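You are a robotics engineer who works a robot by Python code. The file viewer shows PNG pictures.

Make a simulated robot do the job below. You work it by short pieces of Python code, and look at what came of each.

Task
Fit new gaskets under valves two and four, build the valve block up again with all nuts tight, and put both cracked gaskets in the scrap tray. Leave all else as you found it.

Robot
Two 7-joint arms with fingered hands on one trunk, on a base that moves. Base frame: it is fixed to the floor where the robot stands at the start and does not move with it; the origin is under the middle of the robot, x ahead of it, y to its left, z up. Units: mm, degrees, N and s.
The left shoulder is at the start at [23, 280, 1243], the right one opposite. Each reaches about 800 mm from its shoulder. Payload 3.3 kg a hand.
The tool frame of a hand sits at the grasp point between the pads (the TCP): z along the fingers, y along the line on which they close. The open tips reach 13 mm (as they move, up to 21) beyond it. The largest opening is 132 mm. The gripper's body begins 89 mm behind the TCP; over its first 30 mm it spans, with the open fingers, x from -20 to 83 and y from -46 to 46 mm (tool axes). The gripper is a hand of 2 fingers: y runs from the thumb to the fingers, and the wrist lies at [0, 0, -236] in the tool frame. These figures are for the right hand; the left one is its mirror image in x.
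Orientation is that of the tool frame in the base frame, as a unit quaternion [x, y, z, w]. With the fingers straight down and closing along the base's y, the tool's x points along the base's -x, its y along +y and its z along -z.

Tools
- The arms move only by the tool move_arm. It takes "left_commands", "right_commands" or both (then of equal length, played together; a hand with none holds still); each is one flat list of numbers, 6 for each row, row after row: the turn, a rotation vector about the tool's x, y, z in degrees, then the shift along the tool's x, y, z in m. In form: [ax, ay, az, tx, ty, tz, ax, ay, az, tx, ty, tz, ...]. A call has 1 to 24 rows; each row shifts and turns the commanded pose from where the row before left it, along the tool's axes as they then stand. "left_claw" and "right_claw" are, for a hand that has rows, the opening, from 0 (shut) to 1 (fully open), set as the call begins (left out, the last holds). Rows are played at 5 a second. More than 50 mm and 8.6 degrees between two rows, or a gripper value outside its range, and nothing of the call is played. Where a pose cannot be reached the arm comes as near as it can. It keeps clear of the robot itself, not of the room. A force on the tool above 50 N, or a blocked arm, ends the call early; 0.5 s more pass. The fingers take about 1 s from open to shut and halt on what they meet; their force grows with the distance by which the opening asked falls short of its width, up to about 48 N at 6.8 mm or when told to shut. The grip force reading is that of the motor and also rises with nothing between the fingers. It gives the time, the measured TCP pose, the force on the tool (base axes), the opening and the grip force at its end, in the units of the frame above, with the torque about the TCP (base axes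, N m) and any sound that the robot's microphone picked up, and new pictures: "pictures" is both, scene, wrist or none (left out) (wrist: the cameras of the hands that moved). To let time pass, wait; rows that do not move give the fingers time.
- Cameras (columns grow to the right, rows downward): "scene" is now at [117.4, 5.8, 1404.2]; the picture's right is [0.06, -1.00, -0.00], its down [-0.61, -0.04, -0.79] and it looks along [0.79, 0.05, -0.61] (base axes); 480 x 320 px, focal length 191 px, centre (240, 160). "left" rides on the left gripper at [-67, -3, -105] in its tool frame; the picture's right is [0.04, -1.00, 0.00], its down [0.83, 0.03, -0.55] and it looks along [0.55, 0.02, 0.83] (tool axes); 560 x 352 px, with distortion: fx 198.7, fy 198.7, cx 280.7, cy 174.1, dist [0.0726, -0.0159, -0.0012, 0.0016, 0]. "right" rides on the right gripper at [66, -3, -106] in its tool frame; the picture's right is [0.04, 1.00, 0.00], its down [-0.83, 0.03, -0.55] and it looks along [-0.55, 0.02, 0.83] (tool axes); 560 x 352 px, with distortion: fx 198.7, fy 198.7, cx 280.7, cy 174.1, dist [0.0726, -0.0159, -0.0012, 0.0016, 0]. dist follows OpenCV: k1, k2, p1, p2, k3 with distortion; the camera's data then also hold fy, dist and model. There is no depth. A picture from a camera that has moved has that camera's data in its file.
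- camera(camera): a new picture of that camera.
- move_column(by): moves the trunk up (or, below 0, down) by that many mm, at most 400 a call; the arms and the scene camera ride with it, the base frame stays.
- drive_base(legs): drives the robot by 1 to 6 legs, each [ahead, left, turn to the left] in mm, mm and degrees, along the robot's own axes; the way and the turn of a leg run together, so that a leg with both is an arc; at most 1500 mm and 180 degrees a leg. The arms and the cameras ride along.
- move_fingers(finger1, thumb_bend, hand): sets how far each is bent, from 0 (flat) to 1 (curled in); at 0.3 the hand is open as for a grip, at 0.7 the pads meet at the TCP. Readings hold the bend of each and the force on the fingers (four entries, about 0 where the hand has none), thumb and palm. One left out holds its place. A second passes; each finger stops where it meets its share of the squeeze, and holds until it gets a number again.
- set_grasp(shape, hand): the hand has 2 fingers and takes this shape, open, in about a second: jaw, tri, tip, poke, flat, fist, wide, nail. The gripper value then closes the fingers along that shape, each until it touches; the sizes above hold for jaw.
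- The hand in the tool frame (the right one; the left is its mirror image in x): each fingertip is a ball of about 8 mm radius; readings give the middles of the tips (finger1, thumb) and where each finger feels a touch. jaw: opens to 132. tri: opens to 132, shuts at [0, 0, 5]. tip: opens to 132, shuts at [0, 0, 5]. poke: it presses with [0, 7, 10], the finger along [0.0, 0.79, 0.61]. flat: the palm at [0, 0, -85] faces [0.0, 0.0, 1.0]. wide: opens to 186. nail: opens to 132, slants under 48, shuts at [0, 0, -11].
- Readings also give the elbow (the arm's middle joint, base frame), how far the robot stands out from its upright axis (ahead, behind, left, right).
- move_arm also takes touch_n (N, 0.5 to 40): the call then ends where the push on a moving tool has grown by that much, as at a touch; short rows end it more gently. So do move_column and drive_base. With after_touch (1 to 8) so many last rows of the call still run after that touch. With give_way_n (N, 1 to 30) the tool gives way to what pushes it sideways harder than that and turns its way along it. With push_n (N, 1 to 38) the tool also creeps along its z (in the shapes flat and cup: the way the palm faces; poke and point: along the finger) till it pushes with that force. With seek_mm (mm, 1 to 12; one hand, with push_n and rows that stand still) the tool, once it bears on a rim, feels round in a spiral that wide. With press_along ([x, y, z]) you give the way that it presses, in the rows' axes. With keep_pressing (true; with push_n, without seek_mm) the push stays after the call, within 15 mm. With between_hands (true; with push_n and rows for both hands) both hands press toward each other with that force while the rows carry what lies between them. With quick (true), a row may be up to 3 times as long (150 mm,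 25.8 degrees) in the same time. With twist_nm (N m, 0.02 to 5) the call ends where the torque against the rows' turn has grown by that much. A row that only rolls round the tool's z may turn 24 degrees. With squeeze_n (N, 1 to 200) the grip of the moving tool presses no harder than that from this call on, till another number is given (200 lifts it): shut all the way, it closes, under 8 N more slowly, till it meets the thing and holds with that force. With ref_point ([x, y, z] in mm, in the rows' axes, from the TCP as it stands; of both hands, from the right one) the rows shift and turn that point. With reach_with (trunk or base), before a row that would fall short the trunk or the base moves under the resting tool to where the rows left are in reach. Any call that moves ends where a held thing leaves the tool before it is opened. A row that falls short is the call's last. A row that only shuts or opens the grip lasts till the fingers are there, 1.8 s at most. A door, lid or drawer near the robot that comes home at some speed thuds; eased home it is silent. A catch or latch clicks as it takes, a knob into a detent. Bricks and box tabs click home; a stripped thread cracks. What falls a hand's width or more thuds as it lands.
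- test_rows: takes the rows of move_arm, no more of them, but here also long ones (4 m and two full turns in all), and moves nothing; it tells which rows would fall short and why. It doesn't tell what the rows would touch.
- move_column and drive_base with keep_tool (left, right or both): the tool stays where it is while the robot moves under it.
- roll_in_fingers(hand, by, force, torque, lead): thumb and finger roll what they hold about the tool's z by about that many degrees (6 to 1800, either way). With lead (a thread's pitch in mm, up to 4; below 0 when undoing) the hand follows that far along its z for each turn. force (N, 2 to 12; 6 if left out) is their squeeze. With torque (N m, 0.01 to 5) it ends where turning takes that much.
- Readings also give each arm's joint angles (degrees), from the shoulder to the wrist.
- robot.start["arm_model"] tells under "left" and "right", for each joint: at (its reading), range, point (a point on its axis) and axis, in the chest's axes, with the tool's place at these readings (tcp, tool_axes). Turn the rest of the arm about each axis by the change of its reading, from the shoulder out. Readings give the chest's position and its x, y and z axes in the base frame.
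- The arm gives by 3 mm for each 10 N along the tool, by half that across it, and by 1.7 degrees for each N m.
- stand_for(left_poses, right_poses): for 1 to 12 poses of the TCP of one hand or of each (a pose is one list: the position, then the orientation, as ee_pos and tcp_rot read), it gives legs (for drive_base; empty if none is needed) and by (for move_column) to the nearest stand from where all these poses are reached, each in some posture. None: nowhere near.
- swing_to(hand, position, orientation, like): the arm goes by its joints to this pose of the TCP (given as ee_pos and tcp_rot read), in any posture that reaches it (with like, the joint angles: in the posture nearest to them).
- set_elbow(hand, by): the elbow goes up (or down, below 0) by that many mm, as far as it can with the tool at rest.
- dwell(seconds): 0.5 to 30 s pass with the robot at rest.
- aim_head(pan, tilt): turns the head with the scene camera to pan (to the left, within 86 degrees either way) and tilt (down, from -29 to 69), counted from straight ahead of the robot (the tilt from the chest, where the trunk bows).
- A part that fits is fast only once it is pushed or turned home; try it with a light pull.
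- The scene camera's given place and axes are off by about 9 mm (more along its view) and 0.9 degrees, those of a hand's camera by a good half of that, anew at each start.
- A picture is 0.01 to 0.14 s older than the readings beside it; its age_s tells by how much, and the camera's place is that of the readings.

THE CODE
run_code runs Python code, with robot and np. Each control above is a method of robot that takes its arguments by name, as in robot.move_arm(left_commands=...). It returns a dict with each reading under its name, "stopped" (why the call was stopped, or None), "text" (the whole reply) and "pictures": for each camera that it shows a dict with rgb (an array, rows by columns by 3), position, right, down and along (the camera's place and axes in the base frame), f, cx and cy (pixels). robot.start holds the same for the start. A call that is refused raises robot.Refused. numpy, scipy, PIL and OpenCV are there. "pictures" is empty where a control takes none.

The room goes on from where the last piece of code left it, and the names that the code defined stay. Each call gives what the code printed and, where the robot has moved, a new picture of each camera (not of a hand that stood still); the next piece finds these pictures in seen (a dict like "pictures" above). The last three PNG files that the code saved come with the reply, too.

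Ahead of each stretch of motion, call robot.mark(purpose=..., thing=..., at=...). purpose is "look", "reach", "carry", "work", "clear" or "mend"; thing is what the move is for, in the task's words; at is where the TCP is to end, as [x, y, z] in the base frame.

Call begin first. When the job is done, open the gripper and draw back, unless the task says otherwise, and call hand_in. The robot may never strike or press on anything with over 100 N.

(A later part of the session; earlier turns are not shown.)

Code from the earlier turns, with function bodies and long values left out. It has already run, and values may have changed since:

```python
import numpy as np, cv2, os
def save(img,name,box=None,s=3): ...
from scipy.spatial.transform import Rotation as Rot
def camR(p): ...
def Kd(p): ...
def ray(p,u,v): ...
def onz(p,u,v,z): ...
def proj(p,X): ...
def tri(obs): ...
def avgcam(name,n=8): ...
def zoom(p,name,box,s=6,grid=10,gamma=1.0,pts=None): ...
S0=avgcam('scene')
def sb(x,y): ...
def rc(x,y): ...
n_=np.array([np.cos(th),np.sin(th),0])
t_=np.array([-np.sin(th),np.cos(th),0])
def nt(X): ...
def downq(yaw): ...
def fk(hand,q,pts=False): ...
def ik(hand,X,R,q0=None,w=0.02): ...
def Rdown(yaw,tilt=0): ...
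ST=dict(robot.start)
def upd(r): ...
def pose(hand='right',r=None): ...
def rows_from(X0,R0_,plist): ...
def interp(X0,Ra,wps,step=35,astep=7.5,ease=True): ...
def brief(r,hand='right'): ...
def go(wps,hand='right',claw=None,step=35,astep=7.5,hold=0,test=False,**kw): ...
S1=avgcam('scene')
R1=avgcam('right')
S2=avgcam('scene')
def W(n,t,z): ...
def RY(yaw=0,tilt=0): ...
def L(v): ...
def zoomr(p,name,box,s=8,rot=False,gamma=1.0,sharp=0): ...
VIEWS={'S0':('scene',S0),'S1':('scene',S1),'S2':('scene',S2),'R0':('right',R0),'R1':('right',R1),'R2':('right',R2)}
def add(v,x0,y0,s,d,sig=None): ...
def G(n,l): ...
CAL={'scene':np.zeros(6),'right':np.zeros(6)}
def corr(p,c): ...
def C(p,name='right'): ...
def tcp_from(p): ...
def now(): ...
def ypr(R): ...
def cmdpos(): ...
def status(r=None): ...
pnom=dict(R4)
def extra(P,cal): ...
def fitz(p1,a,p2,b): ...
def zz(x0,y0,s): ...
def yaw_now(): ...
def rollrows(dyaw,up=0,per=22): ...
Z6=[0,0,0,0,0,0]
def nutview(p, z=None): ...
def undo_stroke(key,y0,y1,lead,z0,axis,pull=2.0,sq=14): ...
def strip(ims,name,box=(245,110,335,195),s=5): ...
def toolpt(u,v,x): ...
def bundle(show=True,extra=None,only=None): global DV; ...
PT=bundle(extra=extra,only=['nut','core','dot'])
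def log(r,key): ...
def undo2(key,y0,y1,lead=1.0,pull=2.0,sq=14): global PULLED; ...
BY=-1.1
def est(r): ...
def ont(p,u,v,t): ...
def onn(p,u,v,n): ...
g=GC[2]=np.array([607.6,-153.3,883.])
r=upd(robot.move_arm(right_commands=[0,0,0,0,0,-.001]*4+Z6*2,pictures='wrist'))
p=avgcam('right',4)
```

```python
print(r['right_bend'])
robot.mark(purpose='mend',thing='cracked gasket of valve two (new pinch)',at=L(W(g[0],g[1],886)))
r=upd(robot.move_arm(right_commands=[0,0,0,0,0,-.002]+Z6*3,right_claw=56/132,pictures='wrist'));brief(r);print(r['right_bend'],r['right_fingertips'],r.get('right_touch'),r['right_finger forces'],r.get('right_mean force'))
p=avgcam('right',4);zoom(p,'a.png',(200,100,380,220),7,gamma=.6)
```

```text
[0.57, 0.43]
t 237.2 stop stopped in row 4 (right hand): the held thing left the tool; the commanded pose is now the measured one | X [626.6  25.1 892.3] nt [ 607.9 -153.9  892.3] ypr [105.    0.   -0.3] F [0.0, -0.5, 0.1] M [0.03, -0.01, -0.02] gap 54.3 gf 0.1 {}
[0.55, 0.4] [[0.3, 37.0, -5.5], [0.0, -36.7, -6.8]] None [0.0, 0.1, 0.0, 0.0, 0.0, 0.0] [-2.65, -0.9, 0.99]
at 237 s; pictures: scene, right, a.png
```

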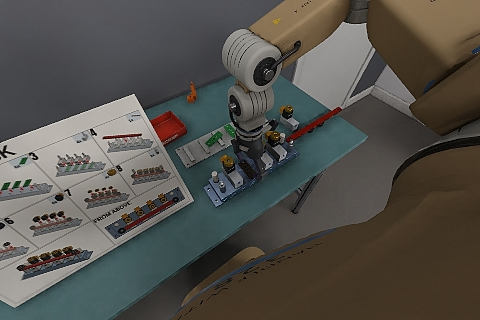

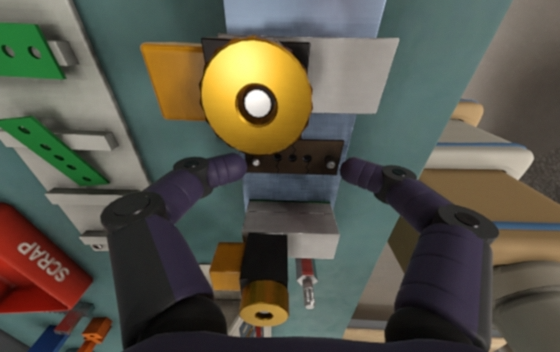

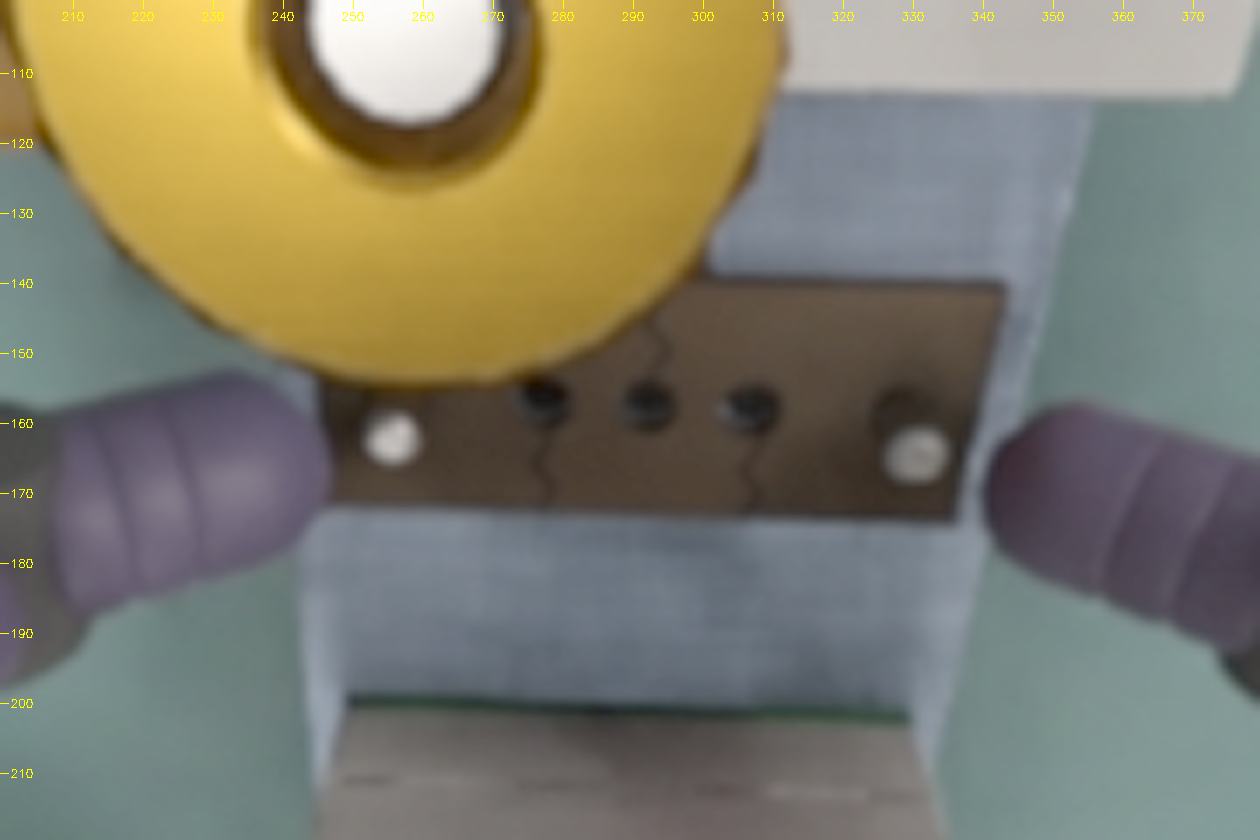

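```python
def toolz(u,v,z):
    p_=corr(pnom,CAL['right']);o,d=ray(p_,u,v);return o+d*(z-o[2])/d[2]
z7=zz(200,100,7)
c=toolz(*z7(650,406),9.3);print(c,[toolz(*z7(*a),9.3) for a in [(1005,285),(957,522),(546,402),(751,409)]])
r=upd(robot.move_arm(right_commands=[0,0,0,c[0]/1000,c[1]/1000,.003]+[0,0,0,0,0,.002]*7,touch_n=3));brief(r);print(r['right_fingertips'],r.get('right_touch'),r['right_finger forces'])
r=upd(robot.move_arm(right_commands=Z6*5,push_n=10,pictures='wrist'));brief(r);print(r['right_fingertips'],r.get('right_touch'),r['right_finger forces'],r.get('right_mean force'))
p=avgcam('right',4);zoom(p,'a.png',(200,100,380,220),7,gamma=.6)
```

```text
[-0.6  1.3  9.3] [array([12.9, 32.1,  9.3]), array([-12.6,  32.9,   9.3]), array([-0.6, -8.7,  9.3]), array([-0.6, 10.9,  9.3])]
t 238.8 stop stopped in row 5 (right hand): the force on the tool changed by as much as was asked; the commanded pose now lies on the row's line, as far along as the tool got | X [626.5  27.  884.5] nt [ 608.4 -152.   884.5] ypr [105.   -0.   -0.4] F [0.3, 0.1, 1.3] M [-0.01, -0.03, -0.01] gap 55.3 gf 0.1 {}
[[-0.6, 35.9, -6.2], [0.1, -36.4, -5.6]] [None, [-0.8, -33.9, 3.1]] [0.0, 0.1, 0.0, 0.0, 1.0, 0.1]
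t 239.9 stop None | X [626.5  26.3 883.7] nt [ 608.2 -152.7  883.7] ypr [105.   -0.   -0.4] F [-0.3, 0.0, 9.4] M [0.0, 0.01, 0.03] gap 55.2 gf 0.1 {}
[[0.1, 36.9, -6.0], [0.5, -35.4, -5.6]] [[-0.1, 33.7, 2.3], [0.1, -34.7, 3.0]] [5.1, 0.0, 0.0, 0.0, 4.6, 0.0] [0.51, -0.64, 7.67]
at 240 s; pictures: scene, right, a.png
```

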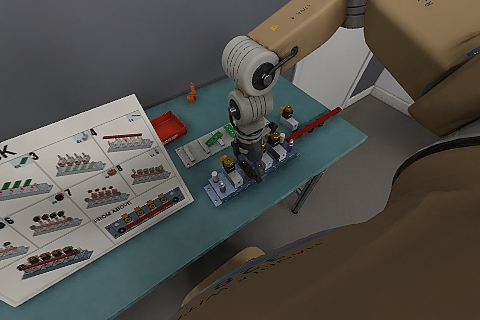

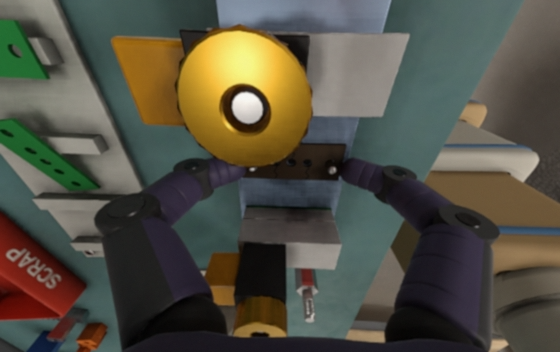

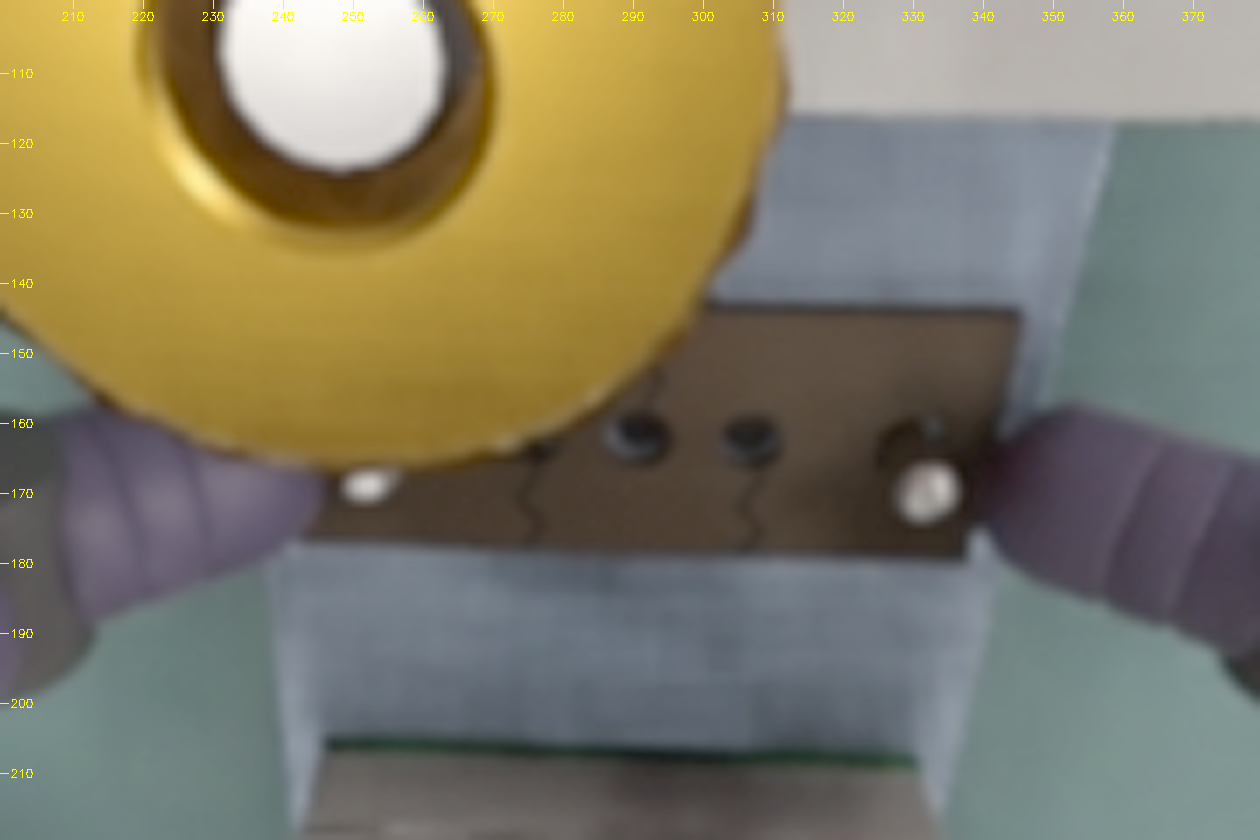

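```python
def fing(r): print('   ',r['right_bend'],'tips',r['right_fingertips'],'touch',r.get('right_touch'),'ff',r['right_finger forces'],'Fm',r.get('right_mean force'))
r=upd(robot.move_arm(right_commands=Z6*6,right_claw=50/132,squeeze_n=12,push_n=10,pictures='wrist'));brief(r);fing(r)
p=avgcam('right',4);zoom(p,'a.png',(200,100,380,220),7,gamma=.6)
```

```text
t 241.7 stop None | X [625.2  26.7 881.7] nt [ 607.  -152.   881.7] ypr [105.   -0.   -0.4] F [-0.8, -1.4, 9.6] M [-0.01, -0.02, -0.04] gap 52.6 gf 12.3 {}
    [0.56, 0.4] tips [[-0.4, 34.7, -8.4], [0.1, -35.1, -8.0]] touch [[-0.4, 31.9, 0.3], [0.4, -31.5, 0.3]] ff [13.6, 0.0, 0.1, 0.0, 13.9, 0.1] Fm [0.12, -0.74, 9.07]
at 242 s; pictures: scene, a.png
```

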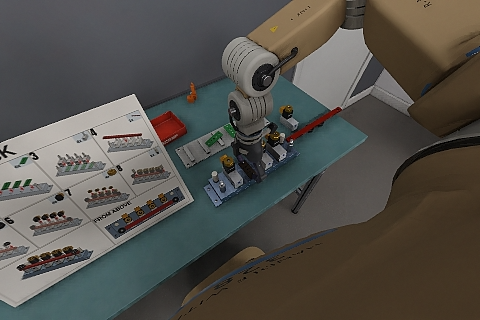

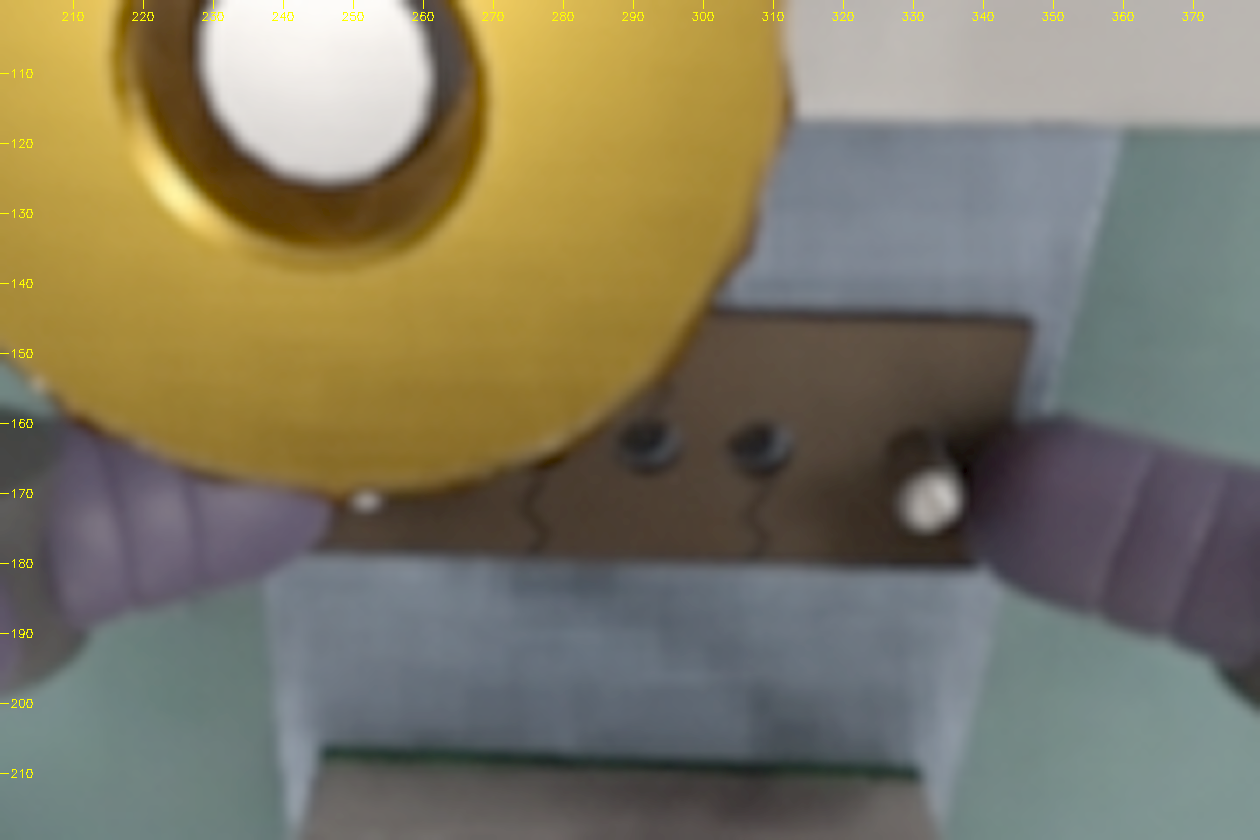

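```python
robot.mark(purpose='carry',thing='cracked gasket of valve two',at=L(W(g[0],g[1],900)))
r=upd(robot.move_arm(right_commands=[0,0,0,0,0,-.001]*7+Z6*2,pictures='wrist'));brief(r);fing(r)
p=avgcam('right',4);zoom(p,'a.png',(200,100,380,220),7,gamma=.6)
```

```text
t 243.6 stop None | X [626.1  27.1 885.1] nt [ 608.  -151.8  885.1] ypr [105.   -0.1  -0.3] F [0.3, -0.1, -0.1] M [0.0, -0.05, 0.02] gap 52.6 gf 11.9 {}
    [0.57, 0.4] tips [[-0.4, 34.7, -8.4], [-0.6, -35.7, -8.2]] touch [[-1.0, 32.1, 0.2], [0.8, -32.4, 1.4]] ff [10.6, 0.1, 0.0, 0.0, 11.1, 0.0] Fm [-0.34, 0.94, -0.49]
at 244 s; pictures: scene, right, a.png
```

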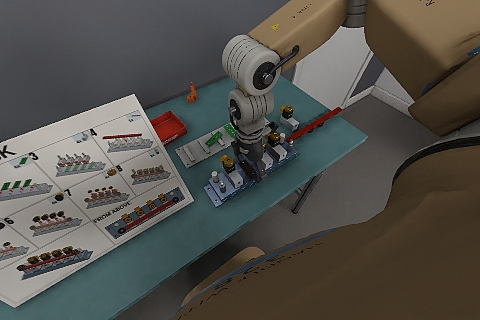

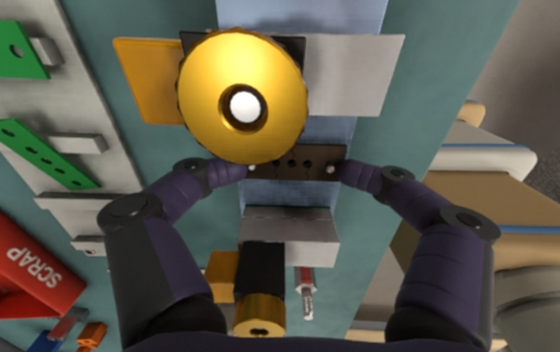

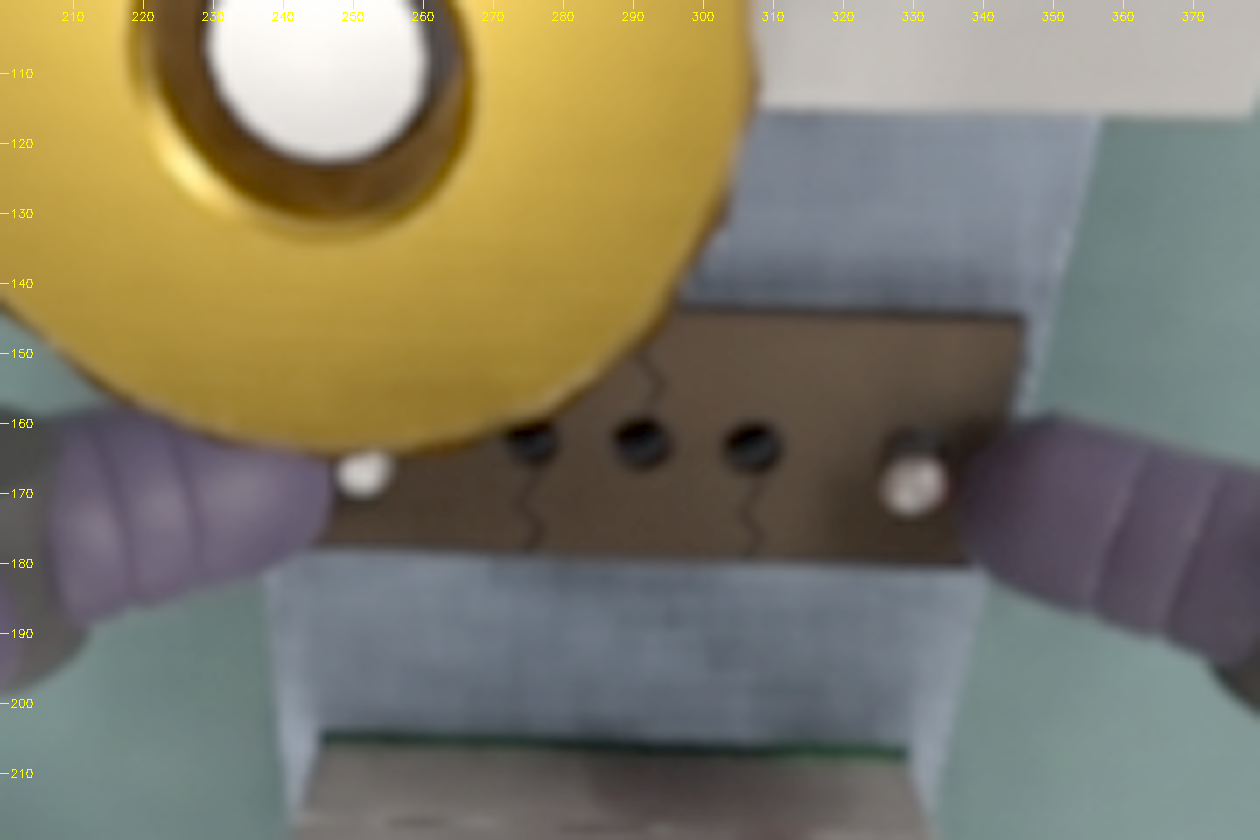

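```python
GREF=p
r=upd(robot.move_arm(right_commands=[0,0,0,0,0,-.002]*5+[0,0,0,0,0,-.006]*3+Z6,pictures='wrist',touch_n=6));brief(r);fing(r)
GREF2=avgcam('right');zoom(GREF2,'a.png',(200,100,380,220),7,gamma=.6)
# scrap tray
zr=zz(110,0,5)
for z in (870,880,890): print(z,[nt(onz(C(R1),*zr(*a),z)).round() for a in [(862,820),(1195,800),(1172,995),(877,1008)]])
zs2=zz(150,80,6)
print([tri([(C(R1),*zr(*a)),(C(S2,'scene'),*zs2(*b))]) for a,b in [((864,822),(215,280)),((877,1006),(122,190))]])
print([nt(tri([(C(R1),*zr(*a)),(C(S2,'scene'),*zs2(*b))])[0]) for a,b in [((864,822),(215,280)),((877,1006),(122,190))]])
print('sheet foot',[nt(onz(C(R1),*zr(*a),851)) for a in [(1108,672),(1250,42)]])
print('sheet top', nt(tri([(C(S1,'scene'),112+1361/8-.5,150+72/8-.5),(C(S2,'scene'),135.5,94.5),(C(S0,'scene'),185,113.5)])[0]))
zoom(R1,'b.png',(250,0,560,240),4,gamma=.7,grid=20)
```

```text
t 245.7 stop None | X [626.6  29.1 912.3] nt [ 609.1 -150.1  912.3] ypr [105.    0.   -0.3] F [0.6, 0.2, -0.4] M [0.0, 0.01, -0.02] gap 52.7 gf 11.9 {}
    [0.57, 0.4] tips [[0.1, 33.6, -7.7], [-0.6, -35.7, -8.2]] touch [[-0.4, 30.9, -0.3], [1.2, -32.9, 0.3]] ff [10.7, 0.0, 0.0, 0.0, 10.6, 0.1] Fm None
870 [array([882., -81., 870.]), array([866.,  60., 870.]), array([973.,  73., 870.]), array([989., -69., 870.])]
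880 [array([876., -81., 880.]), array([860.,  56., 880.]), array([965.,  69., 880.]), array([981., -69., 880.])]
890 [array([870., -81., 890.]), array([855.,  52., 890.]), array([957.,  64., 890.]), array([972., -70., 890.])]
[(array([861.8, 170.3, 882.2]), [1.5, 1.5]), (array([955. , 210.1, 884.1]), [0.4, 0.4])]
[array([874.7, -81.4, 882.2]), array([975.4, -69.8, 884.1])]
sheet foot [array([818. ,  17.8, 851. ]), array([624.4,  21.3, 851. ])]
sheet top [ 776.    15.9 1114. ]
at 246 s; pictures: scene, right, a.png, b.png
```

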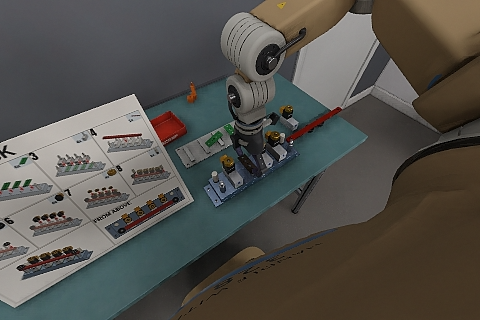

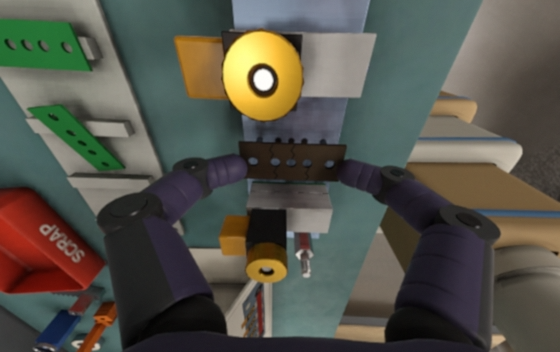

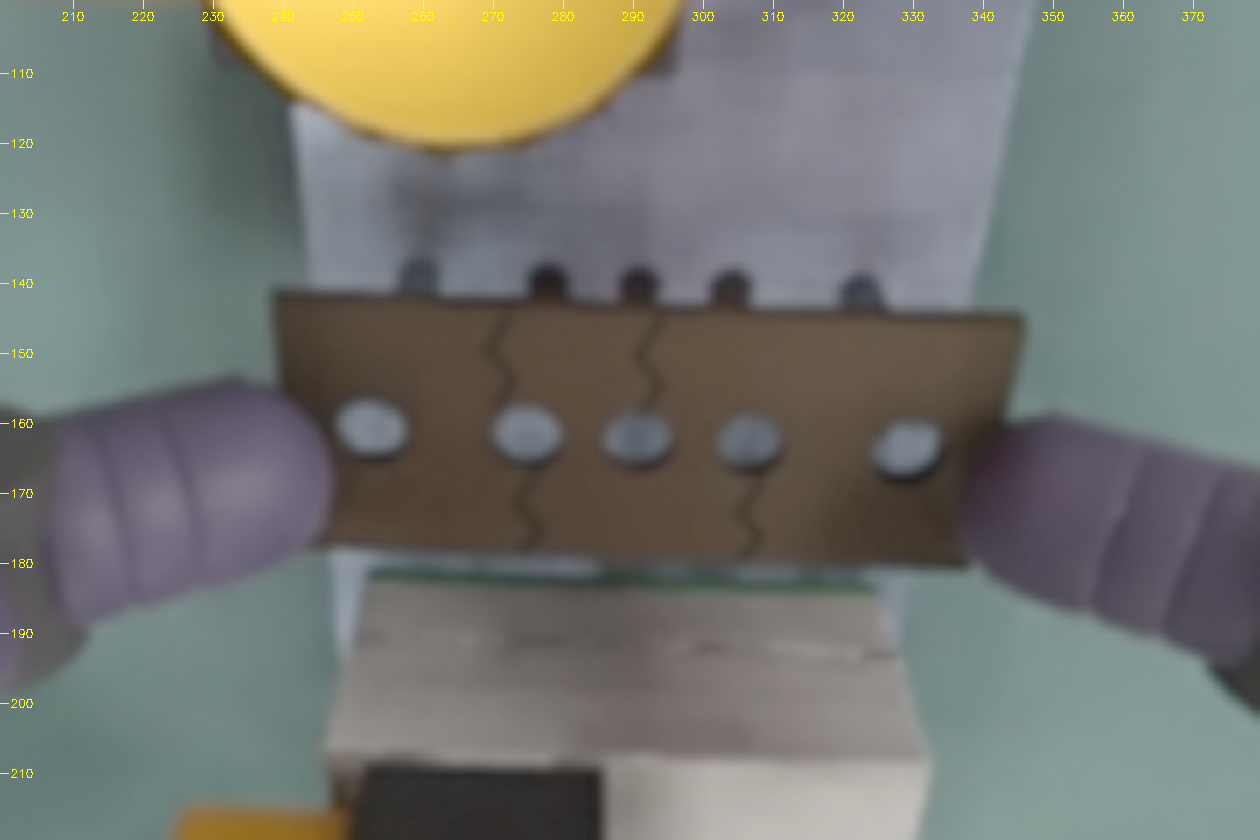

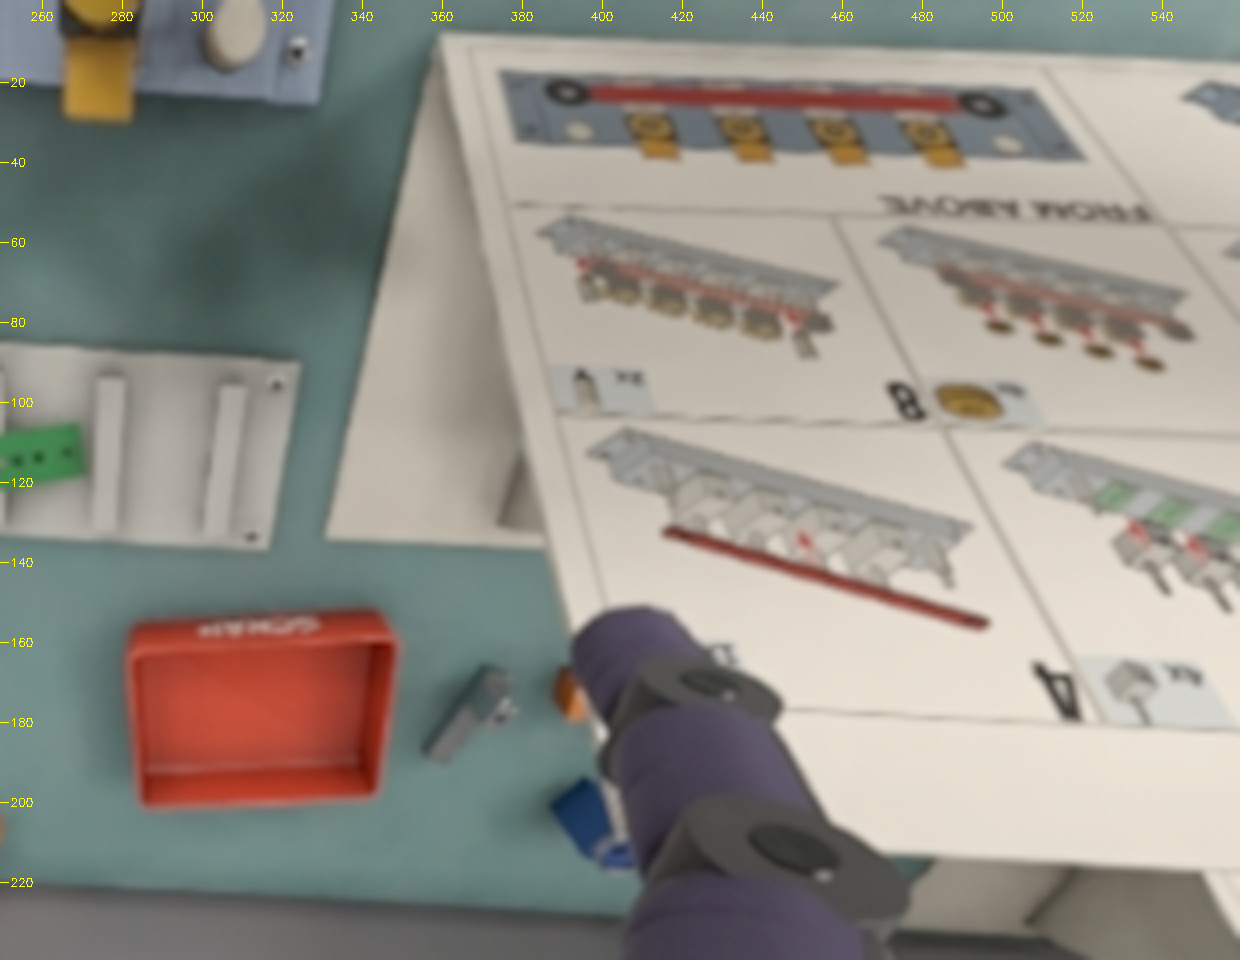

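```python
def RT(yaw,tilt,az):
    # hand with given yaw, leaned by tilt so the fingers point outward along azimuth az (bench frame)
    ax=Rot.from_euler('z',16.5+az,degrees=True).apply([0,-1,0])
    return Rot.from_rotvec(ax*np.radians(tilt)).as_matrix()@RY(yaw)
def chest():
    return np.array(ST['chest position']),np.array(ST['chest axes']).T
def plan_check(wps,step=35,astep=7.5):
    X,R=pose();pl=interp(X,R,wps,step,astep);c,A=chest();q=np.array(ST['right_joint angles'])
    for X1,R1 in pl:
        q,e=ik('right',A.T@(X1-c),A.T@R1,q,w=0.05);x,r_,P=fk('right',q,True)
        print(nt(X1).round(),'err',round(e,1),'q',q.round(),'wrist',nt(c+A@P[5]).round(),'j5',nt(c+A@P[4]).round(),'elb',nt(c+A@P[3]).round())
est(r);X,R=pose();x=nt(X)
RTRAY=RT(18,36,18)
TRAYPATH=[(W(x[0],x[1],985),RY(90+BY),25),(W(750,-135,990),RT(55,14,18)),(W(880,-52,950),RT(22,33,18)),(W(908,-30,890),RTRAY,22)]
plan_check(TRAYPATH,40,8.4)
go(TRAYPATH,step=40,astep=8.4,test=True)
```

```text
[ 609. -151.  937.] err 0.0 q [ 110.   32. -116.  121.  -69.    5.   -2.] wrist [ 608. -152. 1173.] j5 [ 601. -151. 1244.] elb [ 555. -334. 1312.]
[ 609. -151.  961.] err 0.0 q [ 113.   33. -114.  122.  -70.   10.   -1.] wrist [ 608. -152. 1197.] j5 [ 596. -151. 1267.] elb [ 549. -336. 1328.]
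[ 609. -151.  985.] err 0.0 q [ 117.   33. -112.  123.  -72.   14.   -1.] wrist [ 609. -151. 1221.] j5 [ 592. -151. 1290.] elb [ 542. -337. 1343.]
[ 637. -148.  986.] err 0.0 q [ 116.   33. -113.  118.  -71.   12.    1.] wrist [ 627. -154. 1222.] j5 [ 609. -154. 1291.] elb [ 544. -337. 1340.]
[ 666. -145.  987.] err 0.0 q [ 115.   32. -113.  113.  -70.   11.    4.] wrist [ 645. -156. 1222.] j5 [ 626. -157. 1290.] elb [ 547. -334. 1336.]
[ 694. -142.  988.] err 0.0 q [ 114.   32. -113.  108.  -69.    9.    7.] wrist [ 662. -156. 1222.] j5 [ 642. -158. 1290.] elb [ 550. -330. 1333.]
[ 722. -138.  989.] err 0.0 q [ 113.   30. -113.  102.  -68.    7.   10.] wrist [ 679. -155. 1221.] j5 [ 657. -157. 1288.] elb [ 555. -324. 1329.]
[ 750. -135.  990.] err 0.0 q [ 112.   28. -112.   97.  -67.    6.   14.] wrist [ 696. -153. 1219.] j5 [ 673. -155. 1286.] elb [ 560. -316. 1325.]
[ 776. -118.  982.] err 0.0 q [ 108.   27. -112.   92.  -63.    3.   18.] wrist [ 709. -144. 1207.] j5 [ 686. -150. 1274.] elb [ 568. -307. 1313.]
[ 802. -102.  974.] err 0.0 q [ 105.   24. -111.   88.  -60.   -1.   22.] wrist [ 721. -134. 1194.] j5 [ 698. -144. 1260.] elb [ 575. -297. 1300.]
[828. -85. 966.] err 0.0 q [ 102.   22. -110.   83.  -56.   -4.   27.] wrist [ 733. -122. 1179.] j5 [ 709. -135. 1245.] elb [ 582. -284. 1286.]
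[854. -69. 958.] err 0.0 q [  99.   19. -109.   77.  -53.   -7.   30.] wrist [ 745. -108. 1164.] j5 [ 720. -124. 1228.] elb [ 588. -268. 1271.]
[880. -52. 950.] err 0.0 q [  96.   15. -108.   70.  -49.  -10.   34.] wrist [ 758.  -92. 1148.] j5 [ 731. -111. 1211.] elb [ 593. -249. 1255.]
[887. -46. 935.] err 0.0 q [  93.   13. -109.   67.  -47.  -11.   33.] wrist [ 762.  -87. 1132.] j5 [ 735. -107. 1194.] elb [ 595. -241. 1243.]
[894. -41. 920.] err 0.0 q [  91.   11. -110.   63.  -44.  -11.   33.] wrist [ 767.  -82. 1115.] j5 [ 739. -103. 1176.] elb [ 596. -232. 1231.]
[901. -35. 905.] err 0.0 q [  89.    9. -110.   59.  -42.  -11.   32.] wrist [ 771.  -78. 1098.] j5 [ 742.  -99. 1159.] elb [ 596. -222. 1219.]
[908. -30. 890.] err 0.0 q [  86.    7. -111.   54.  -39.  -10.   31.] wrist [ 776.  -73. 1081.] j5 [ 745.  -94. 1141.] elb [ 595. -210. 1205.]
17 every row is in reach
right fingertips at the last pose, as now bent (base frame): [[854.0, 253.0, 894.0], [894.0, 195.0, 895.0]]
at 246 s; pictures: scene
```

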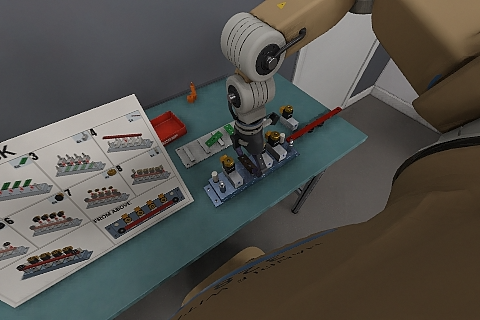

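```python
RTRAY=RT(20,37,23)
TRAYPATH=[(W(x[0],x[1],985),RY(90+BY),25),(W(750,-135,990),RT(55,14,23)),(W(880,-55,950),RT(24,34,23)),(W(908,-31,900),RTRAY,20)]
go(TRAYPATH,step=40,astep=8.4,test=True)
robot.mark(purpose='carry',thing='cracked gasket of valve two',at=L(W(910,-29,886)))
r=go(TRAYPATH,step=40,astep=8.4,hold=1,pictures='both');fing(r)
T1=avgcam('right')
pts=proj(C(T1),[W(875,-81,883),W(859,55,883),W(963,68,883),W(977,-69,883),nt(pose()[0])@np.array([n_,t_,[0,0,0]])+[0,0,852]])
zoom(T1,'a.png',(100,0,500,300),3,gamma=.7,grid=20,pts=pts)
```

```text
17 every row is in reach
right fingertips at the last pose, as now bent (base frame): [[853.0, 251.0, 905.0], [895.0, 195.0, 903.0]]
t 250.0 stop None | X [876.9 225.9 897.8] nt [904.9 -32.5 897.8] ypr [ 35.9 -36.8   2.1] F [-0.2, 0.2, -0.7] M [-0.01, -0.03, 0.01] gap 52.7 gf 12.1 {}
    [0.56, 0.4] tips [[-0.2, 34.7, -8.1], [0.1, -34.7, -6.4]] touch [[0.0, 32.1, 1.5], [1.8, -32.2, 0.7]] ff [10.0, 0.0, 0.0, 0.0, 9.9, 0.0] Fm None
at 250 s; pictures: scene, right, a.png
```

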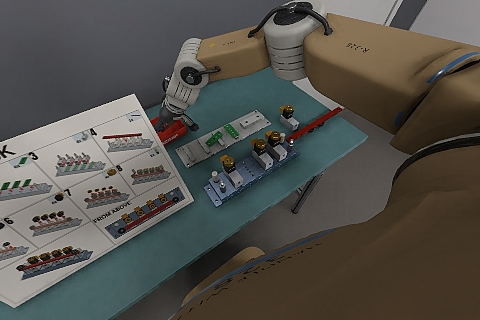

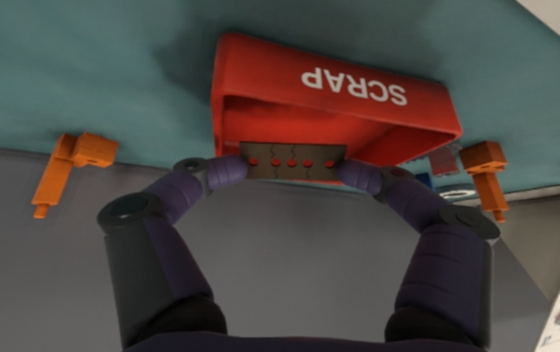

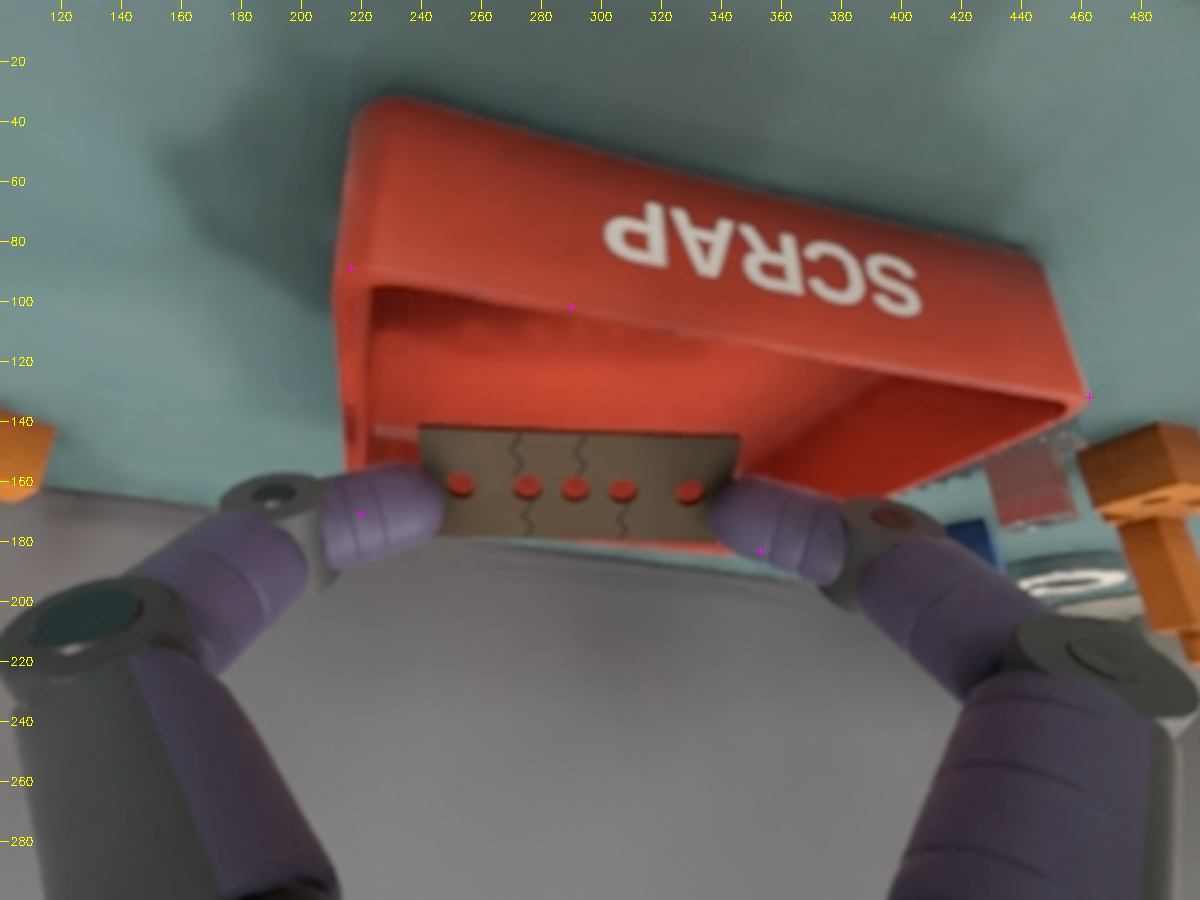

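```python
est(r)
r=go([(W(912,-23,888),RTRAY)],step=8,touch_n=4)
robot.mark(purpose='clear',thing='cracked gasket of valve two',at=L(W(885,-50,945)))
r=upd(robot.move_arm(right_commands=Z6*2,right_claw=62/132));brief(r)
est(r)
r=go([(W(905,-30,915),RTRAY,15),(W(880,-55,950),RT(24,34,23))],step=25,pictures='both')
T2=avgcam('right',4);zoom(T2,'a.png',(100,0,500,300),3,gamma=.7,grid=20)
G2c=nt(PT['g2_2']);print(G2c,nt(PT['g2_0']),nt(PT['g2_4']))
go([(W(800,-170,950),RT(68,8,23)),(W(G2c[0],G2c[1],915),RY(89))],astep=8.4,test=True)
```

```text
t 251.4 stop None | X [880.9 238.3 887.2] nt [912.3 -21.7 887.2] ypr [ 35.9 -36.8   2.1] F [0.6, 0.3, -1.4] M [0.02, 0.0, 0.0] gap 52.7 gf 12.3 {}
t 252.6 stop None | X [880.7 237.8 887.6] nt [912.  -22.1 887.6] ypr [ 35.9 -36.8   2.1] F [-0.9, 0.6, 1.2] M [-0.02, -0.02, -0.02] gap 62.6 gf 0.0 {}
t 254.0 stop None | X [860.8 196.1 949.5] nt [881.  -56.5 949.5] ypr [ 40.8 -33.9  -0.7] F [-0.2, 0.0, 0.5] M [0.05, 0.02, -0.06] gap 62.4 gf 0.0 {}
[ 776.5 -206.8  865.1] [ 752.2 -206.4  865.3] [ 800.3 -207.2  865. ]
10 every row is in reach
right fingertips at the last pose, as now bent (base frame): [[765.0, 13.0, 916.0], [840.0, 34.0, 917.0]]
at 254 s; pictures: scene, right, a.png
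```

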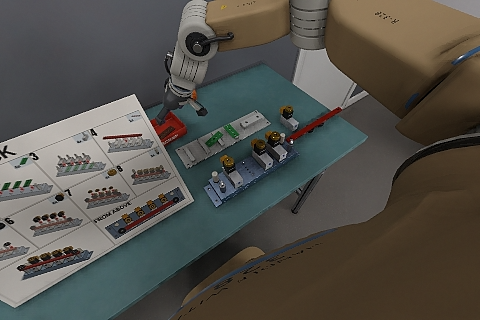

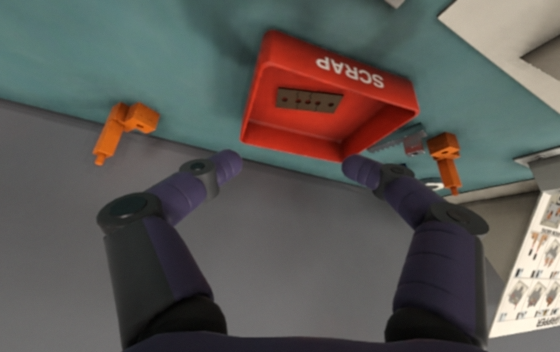

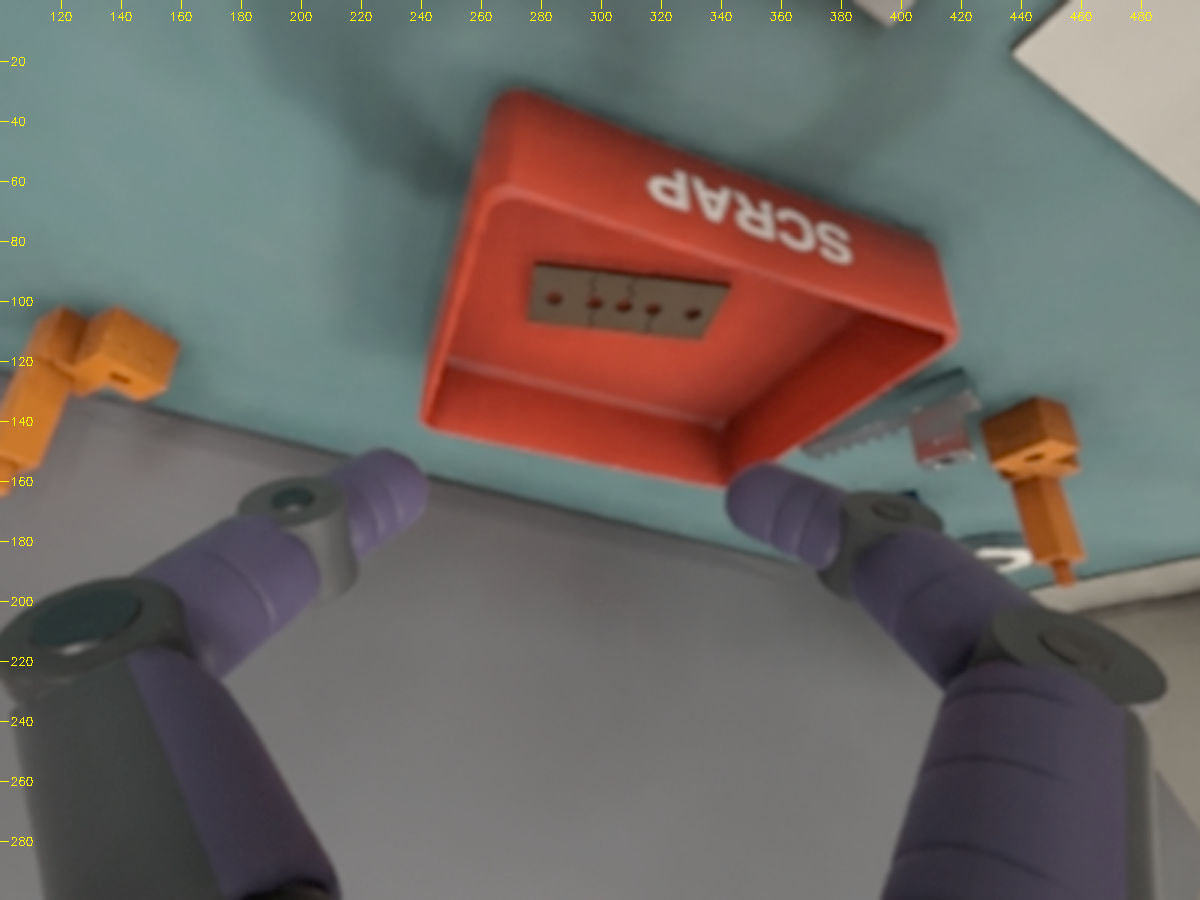

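```python
est(r)
robot.mark(purpose='reach',thing='new gasket for valve two',at=L(W(G2c[0],G2c[1],866)))
r=go([(W(800,-170,950),RT(68,8,23)),(W(G2c[0],G2c[1],900),RY(89))],astep=8.4,hold=2,claw=58/132,pictures='both');fing(r)
status(r)
N1=avgcam('right')
zoom(N1,'a.png',(210,100,370,260),8,gamma=.7,pts=proj(C(N1),[PT[f'g2_{i}'] for i in range(5)]+[PT[f'g1_{i}'] for i in range(5)]))
```

```text
t 257.1 stop None | X [801.2  22.4 899.9] nt [ 774.6 -206.1  899.9] ypr [105.5  -0.2  -0. ] F [0.2, 0.2, 0.4] M [0.0, -0.01, 0.0] gap 57.5 gf 0.0 {}
    [0.54, 0.4] tips [[-0.2, 37.2, -4.0], [0.0, -36.4, -4.3]] touch None ff [0.1, 0.0, 0.0, 0.0, 0.0, 0.0] Fm [0.1, 0.07, -0.11]
 camoff [  65.9   -3.4 -105.5]
 now [ 775.3 -205.7  899.6] ypr [88.9 -0.3 -0.1] cmd tips mid [ 776.  -205.9  904. ] tips [[-0.2, 37.2, -4.0], [0.0, -36.4, -4.3]] j [101.5, 20.3, -126.9, 65.5, -62.8, 22.4, -41.4]
at 257 s; pictures: scene, right, a.png
```

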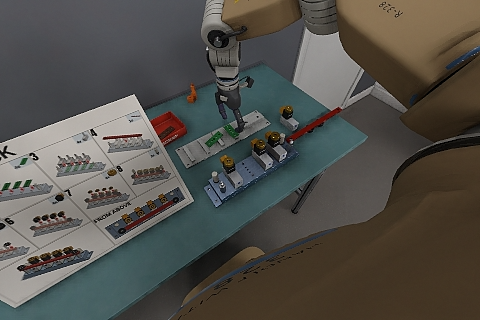

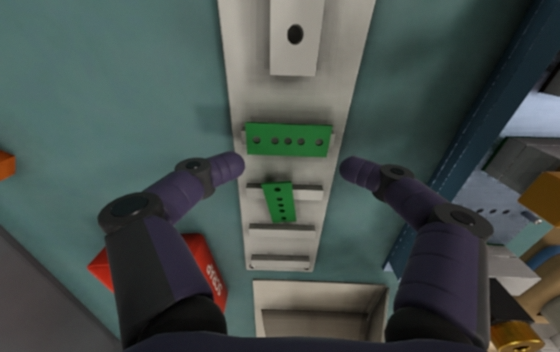

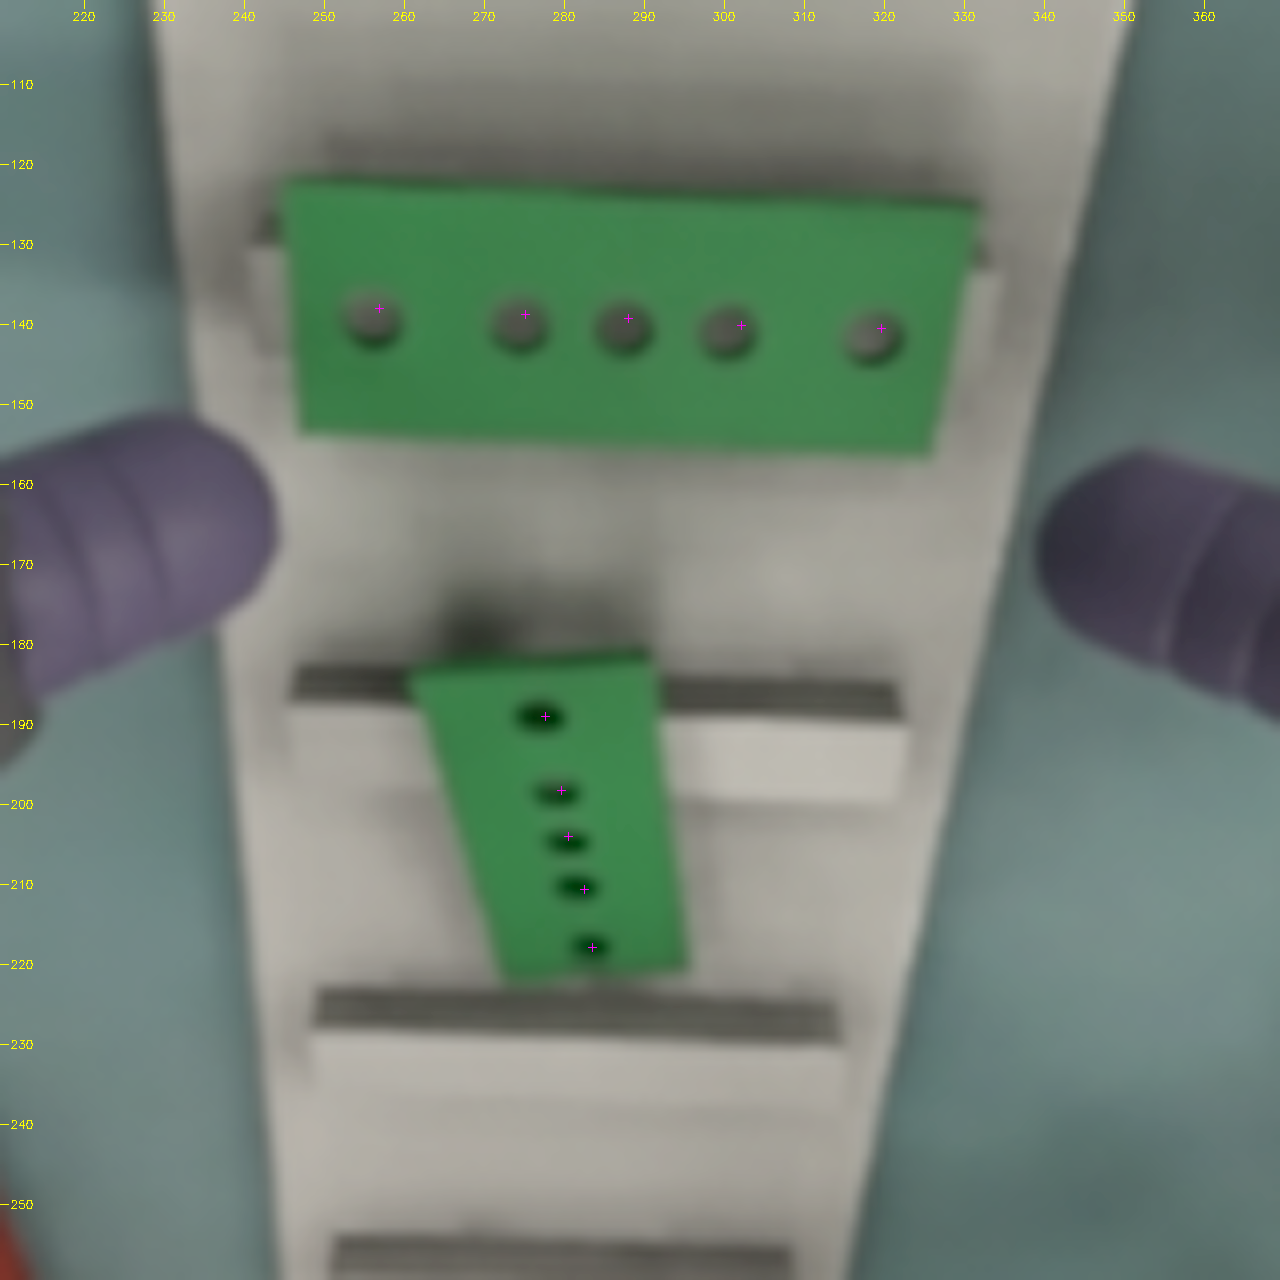

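```python
VIEWS['N1']=('right',N1)
add('N1',210,100,8,dict(**G('g2',[(873,338),(728,333),(624,328),(520,325),(373,320)]),**G('g1',[(540,716),(556,793),(567,841),(577,887),(591,946)])))
PT=bundle(extra=extra,only=['g1','g2','core'])
zn=zz(210,100,8);PN=corr(N1,CAL['right']+DV['N1'])
for z in (864,866):
    cs=np.array([nt(onz(PN,*zn(*a),z)) for a in [(281,184),(981,209),(931,457),(300,435)]]);print(z,cs.round(1).tolist(),cs.mean(0))
    print('   rib',[nt(onz(PN,*zn(*a),z-3)) for a in [(247,246),(1002,272),(256,352),(984,380)]])
    a,b=nt(onz(PN,*zn(873,338),z)),nt(onz(PN,*zn(373,320),z));print('   len',np.linalg.norm(a-b),'yaw',np.degrees(np.arctan2((b-a)[1],(b-a)[0])))
```

```text
rms 0.43 {'scene': [-0.99, 4.8, 19.78, -0.24, -0.36, 0.94], 'right': [-5.26, 2.89, -0.16, -0.15, -0.49, -0.24]} sd [0.46, 0.51, 0.92, 0.12, 0.13, 0.12]
dv {'R6': [0.25, 0.09, 0.15, -0.0, 0.02, -0.0], 'R7': [-0.55, 0.8, 0.07, -0.04, -0.03, 0.01], 'N1': [0.24, -0.49, -0.63, 0.01, -0.0, 0.02]}
core1 [ 622.7 -100.6  950.4] [0.4 0.5 1.1]
core2 [ 621.8 -153.   951. ] [0.4 0.4 1. ]
core3 [ 621.  -205.2  951.4] [0.4 0.5 1.2]
core4 [ 619.5 -256.9  952.2] [0.6 0.5 1.2]
g1_0 [ 784.2 -162.   869.7] [0.7 0.7 1.3]
g1_1 [ 782.2 -148.7  866.9] [0.7 0.7 1.3]
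g1_2 [ 780.9 -139.1  864.5] [0.7 0.7 1.3]
g1_3 [ 779.4 -129.4  862.6] [0.7 0.7 1.3]
g1_4 [ 777.5 -115.8  859.6] [0.7 0.7 1.3]
g2_0 [ 752.6 -206.   865.1] [0.6 0.6 1.3]
g2_1 [ 766.5 -206.4  865.3] [0.7 0.7 1.4]
g2_2 [ 776.6 -206.4  865. ] [0.7 0.7 1.4]
g2_3 [ 786.6 -206.6  865.1] [0.7 0.7 1.4]
g2_4 [ 800.7 -206.7  864.9] [0.7 0.7 1.5]
864 [[808.8, -219.3, 864.0], [744.2, -218.4, 864.0], [744.8, -192.4, 864.0], [809.0, -193.3, 864.0]] [ 776.7 -205.9  864. ]
   rib [array([ 813.1, -212. ,  861. ]), array([ 740.3, -211.1,  861. ]), array([ 813.3, -200.9,  861. ]), array([ 740.1, -199.7,  861. ])]
   len 48.60002707767804 yaw -0.8231642437315199
866 [[808.4, -220.0, 866.0], [744.7, -219.1, 866.0], [745.3, -193.5, 866.0], [808.6, -194.4, 866.0]] [ 776.8 -206.8  866. ]
   rib [array([ 812.7, -212.8,  863. ]), array([ 740.9, -211.9,  863. ]), array([ 812.8, -201.9,  863. ]), array([ 740.7, -200.7,  863. ])]
   len 47.92123971171623 yaw -0.8231642437315857
at 257 s; pictures: none, as the robot has not moved
```

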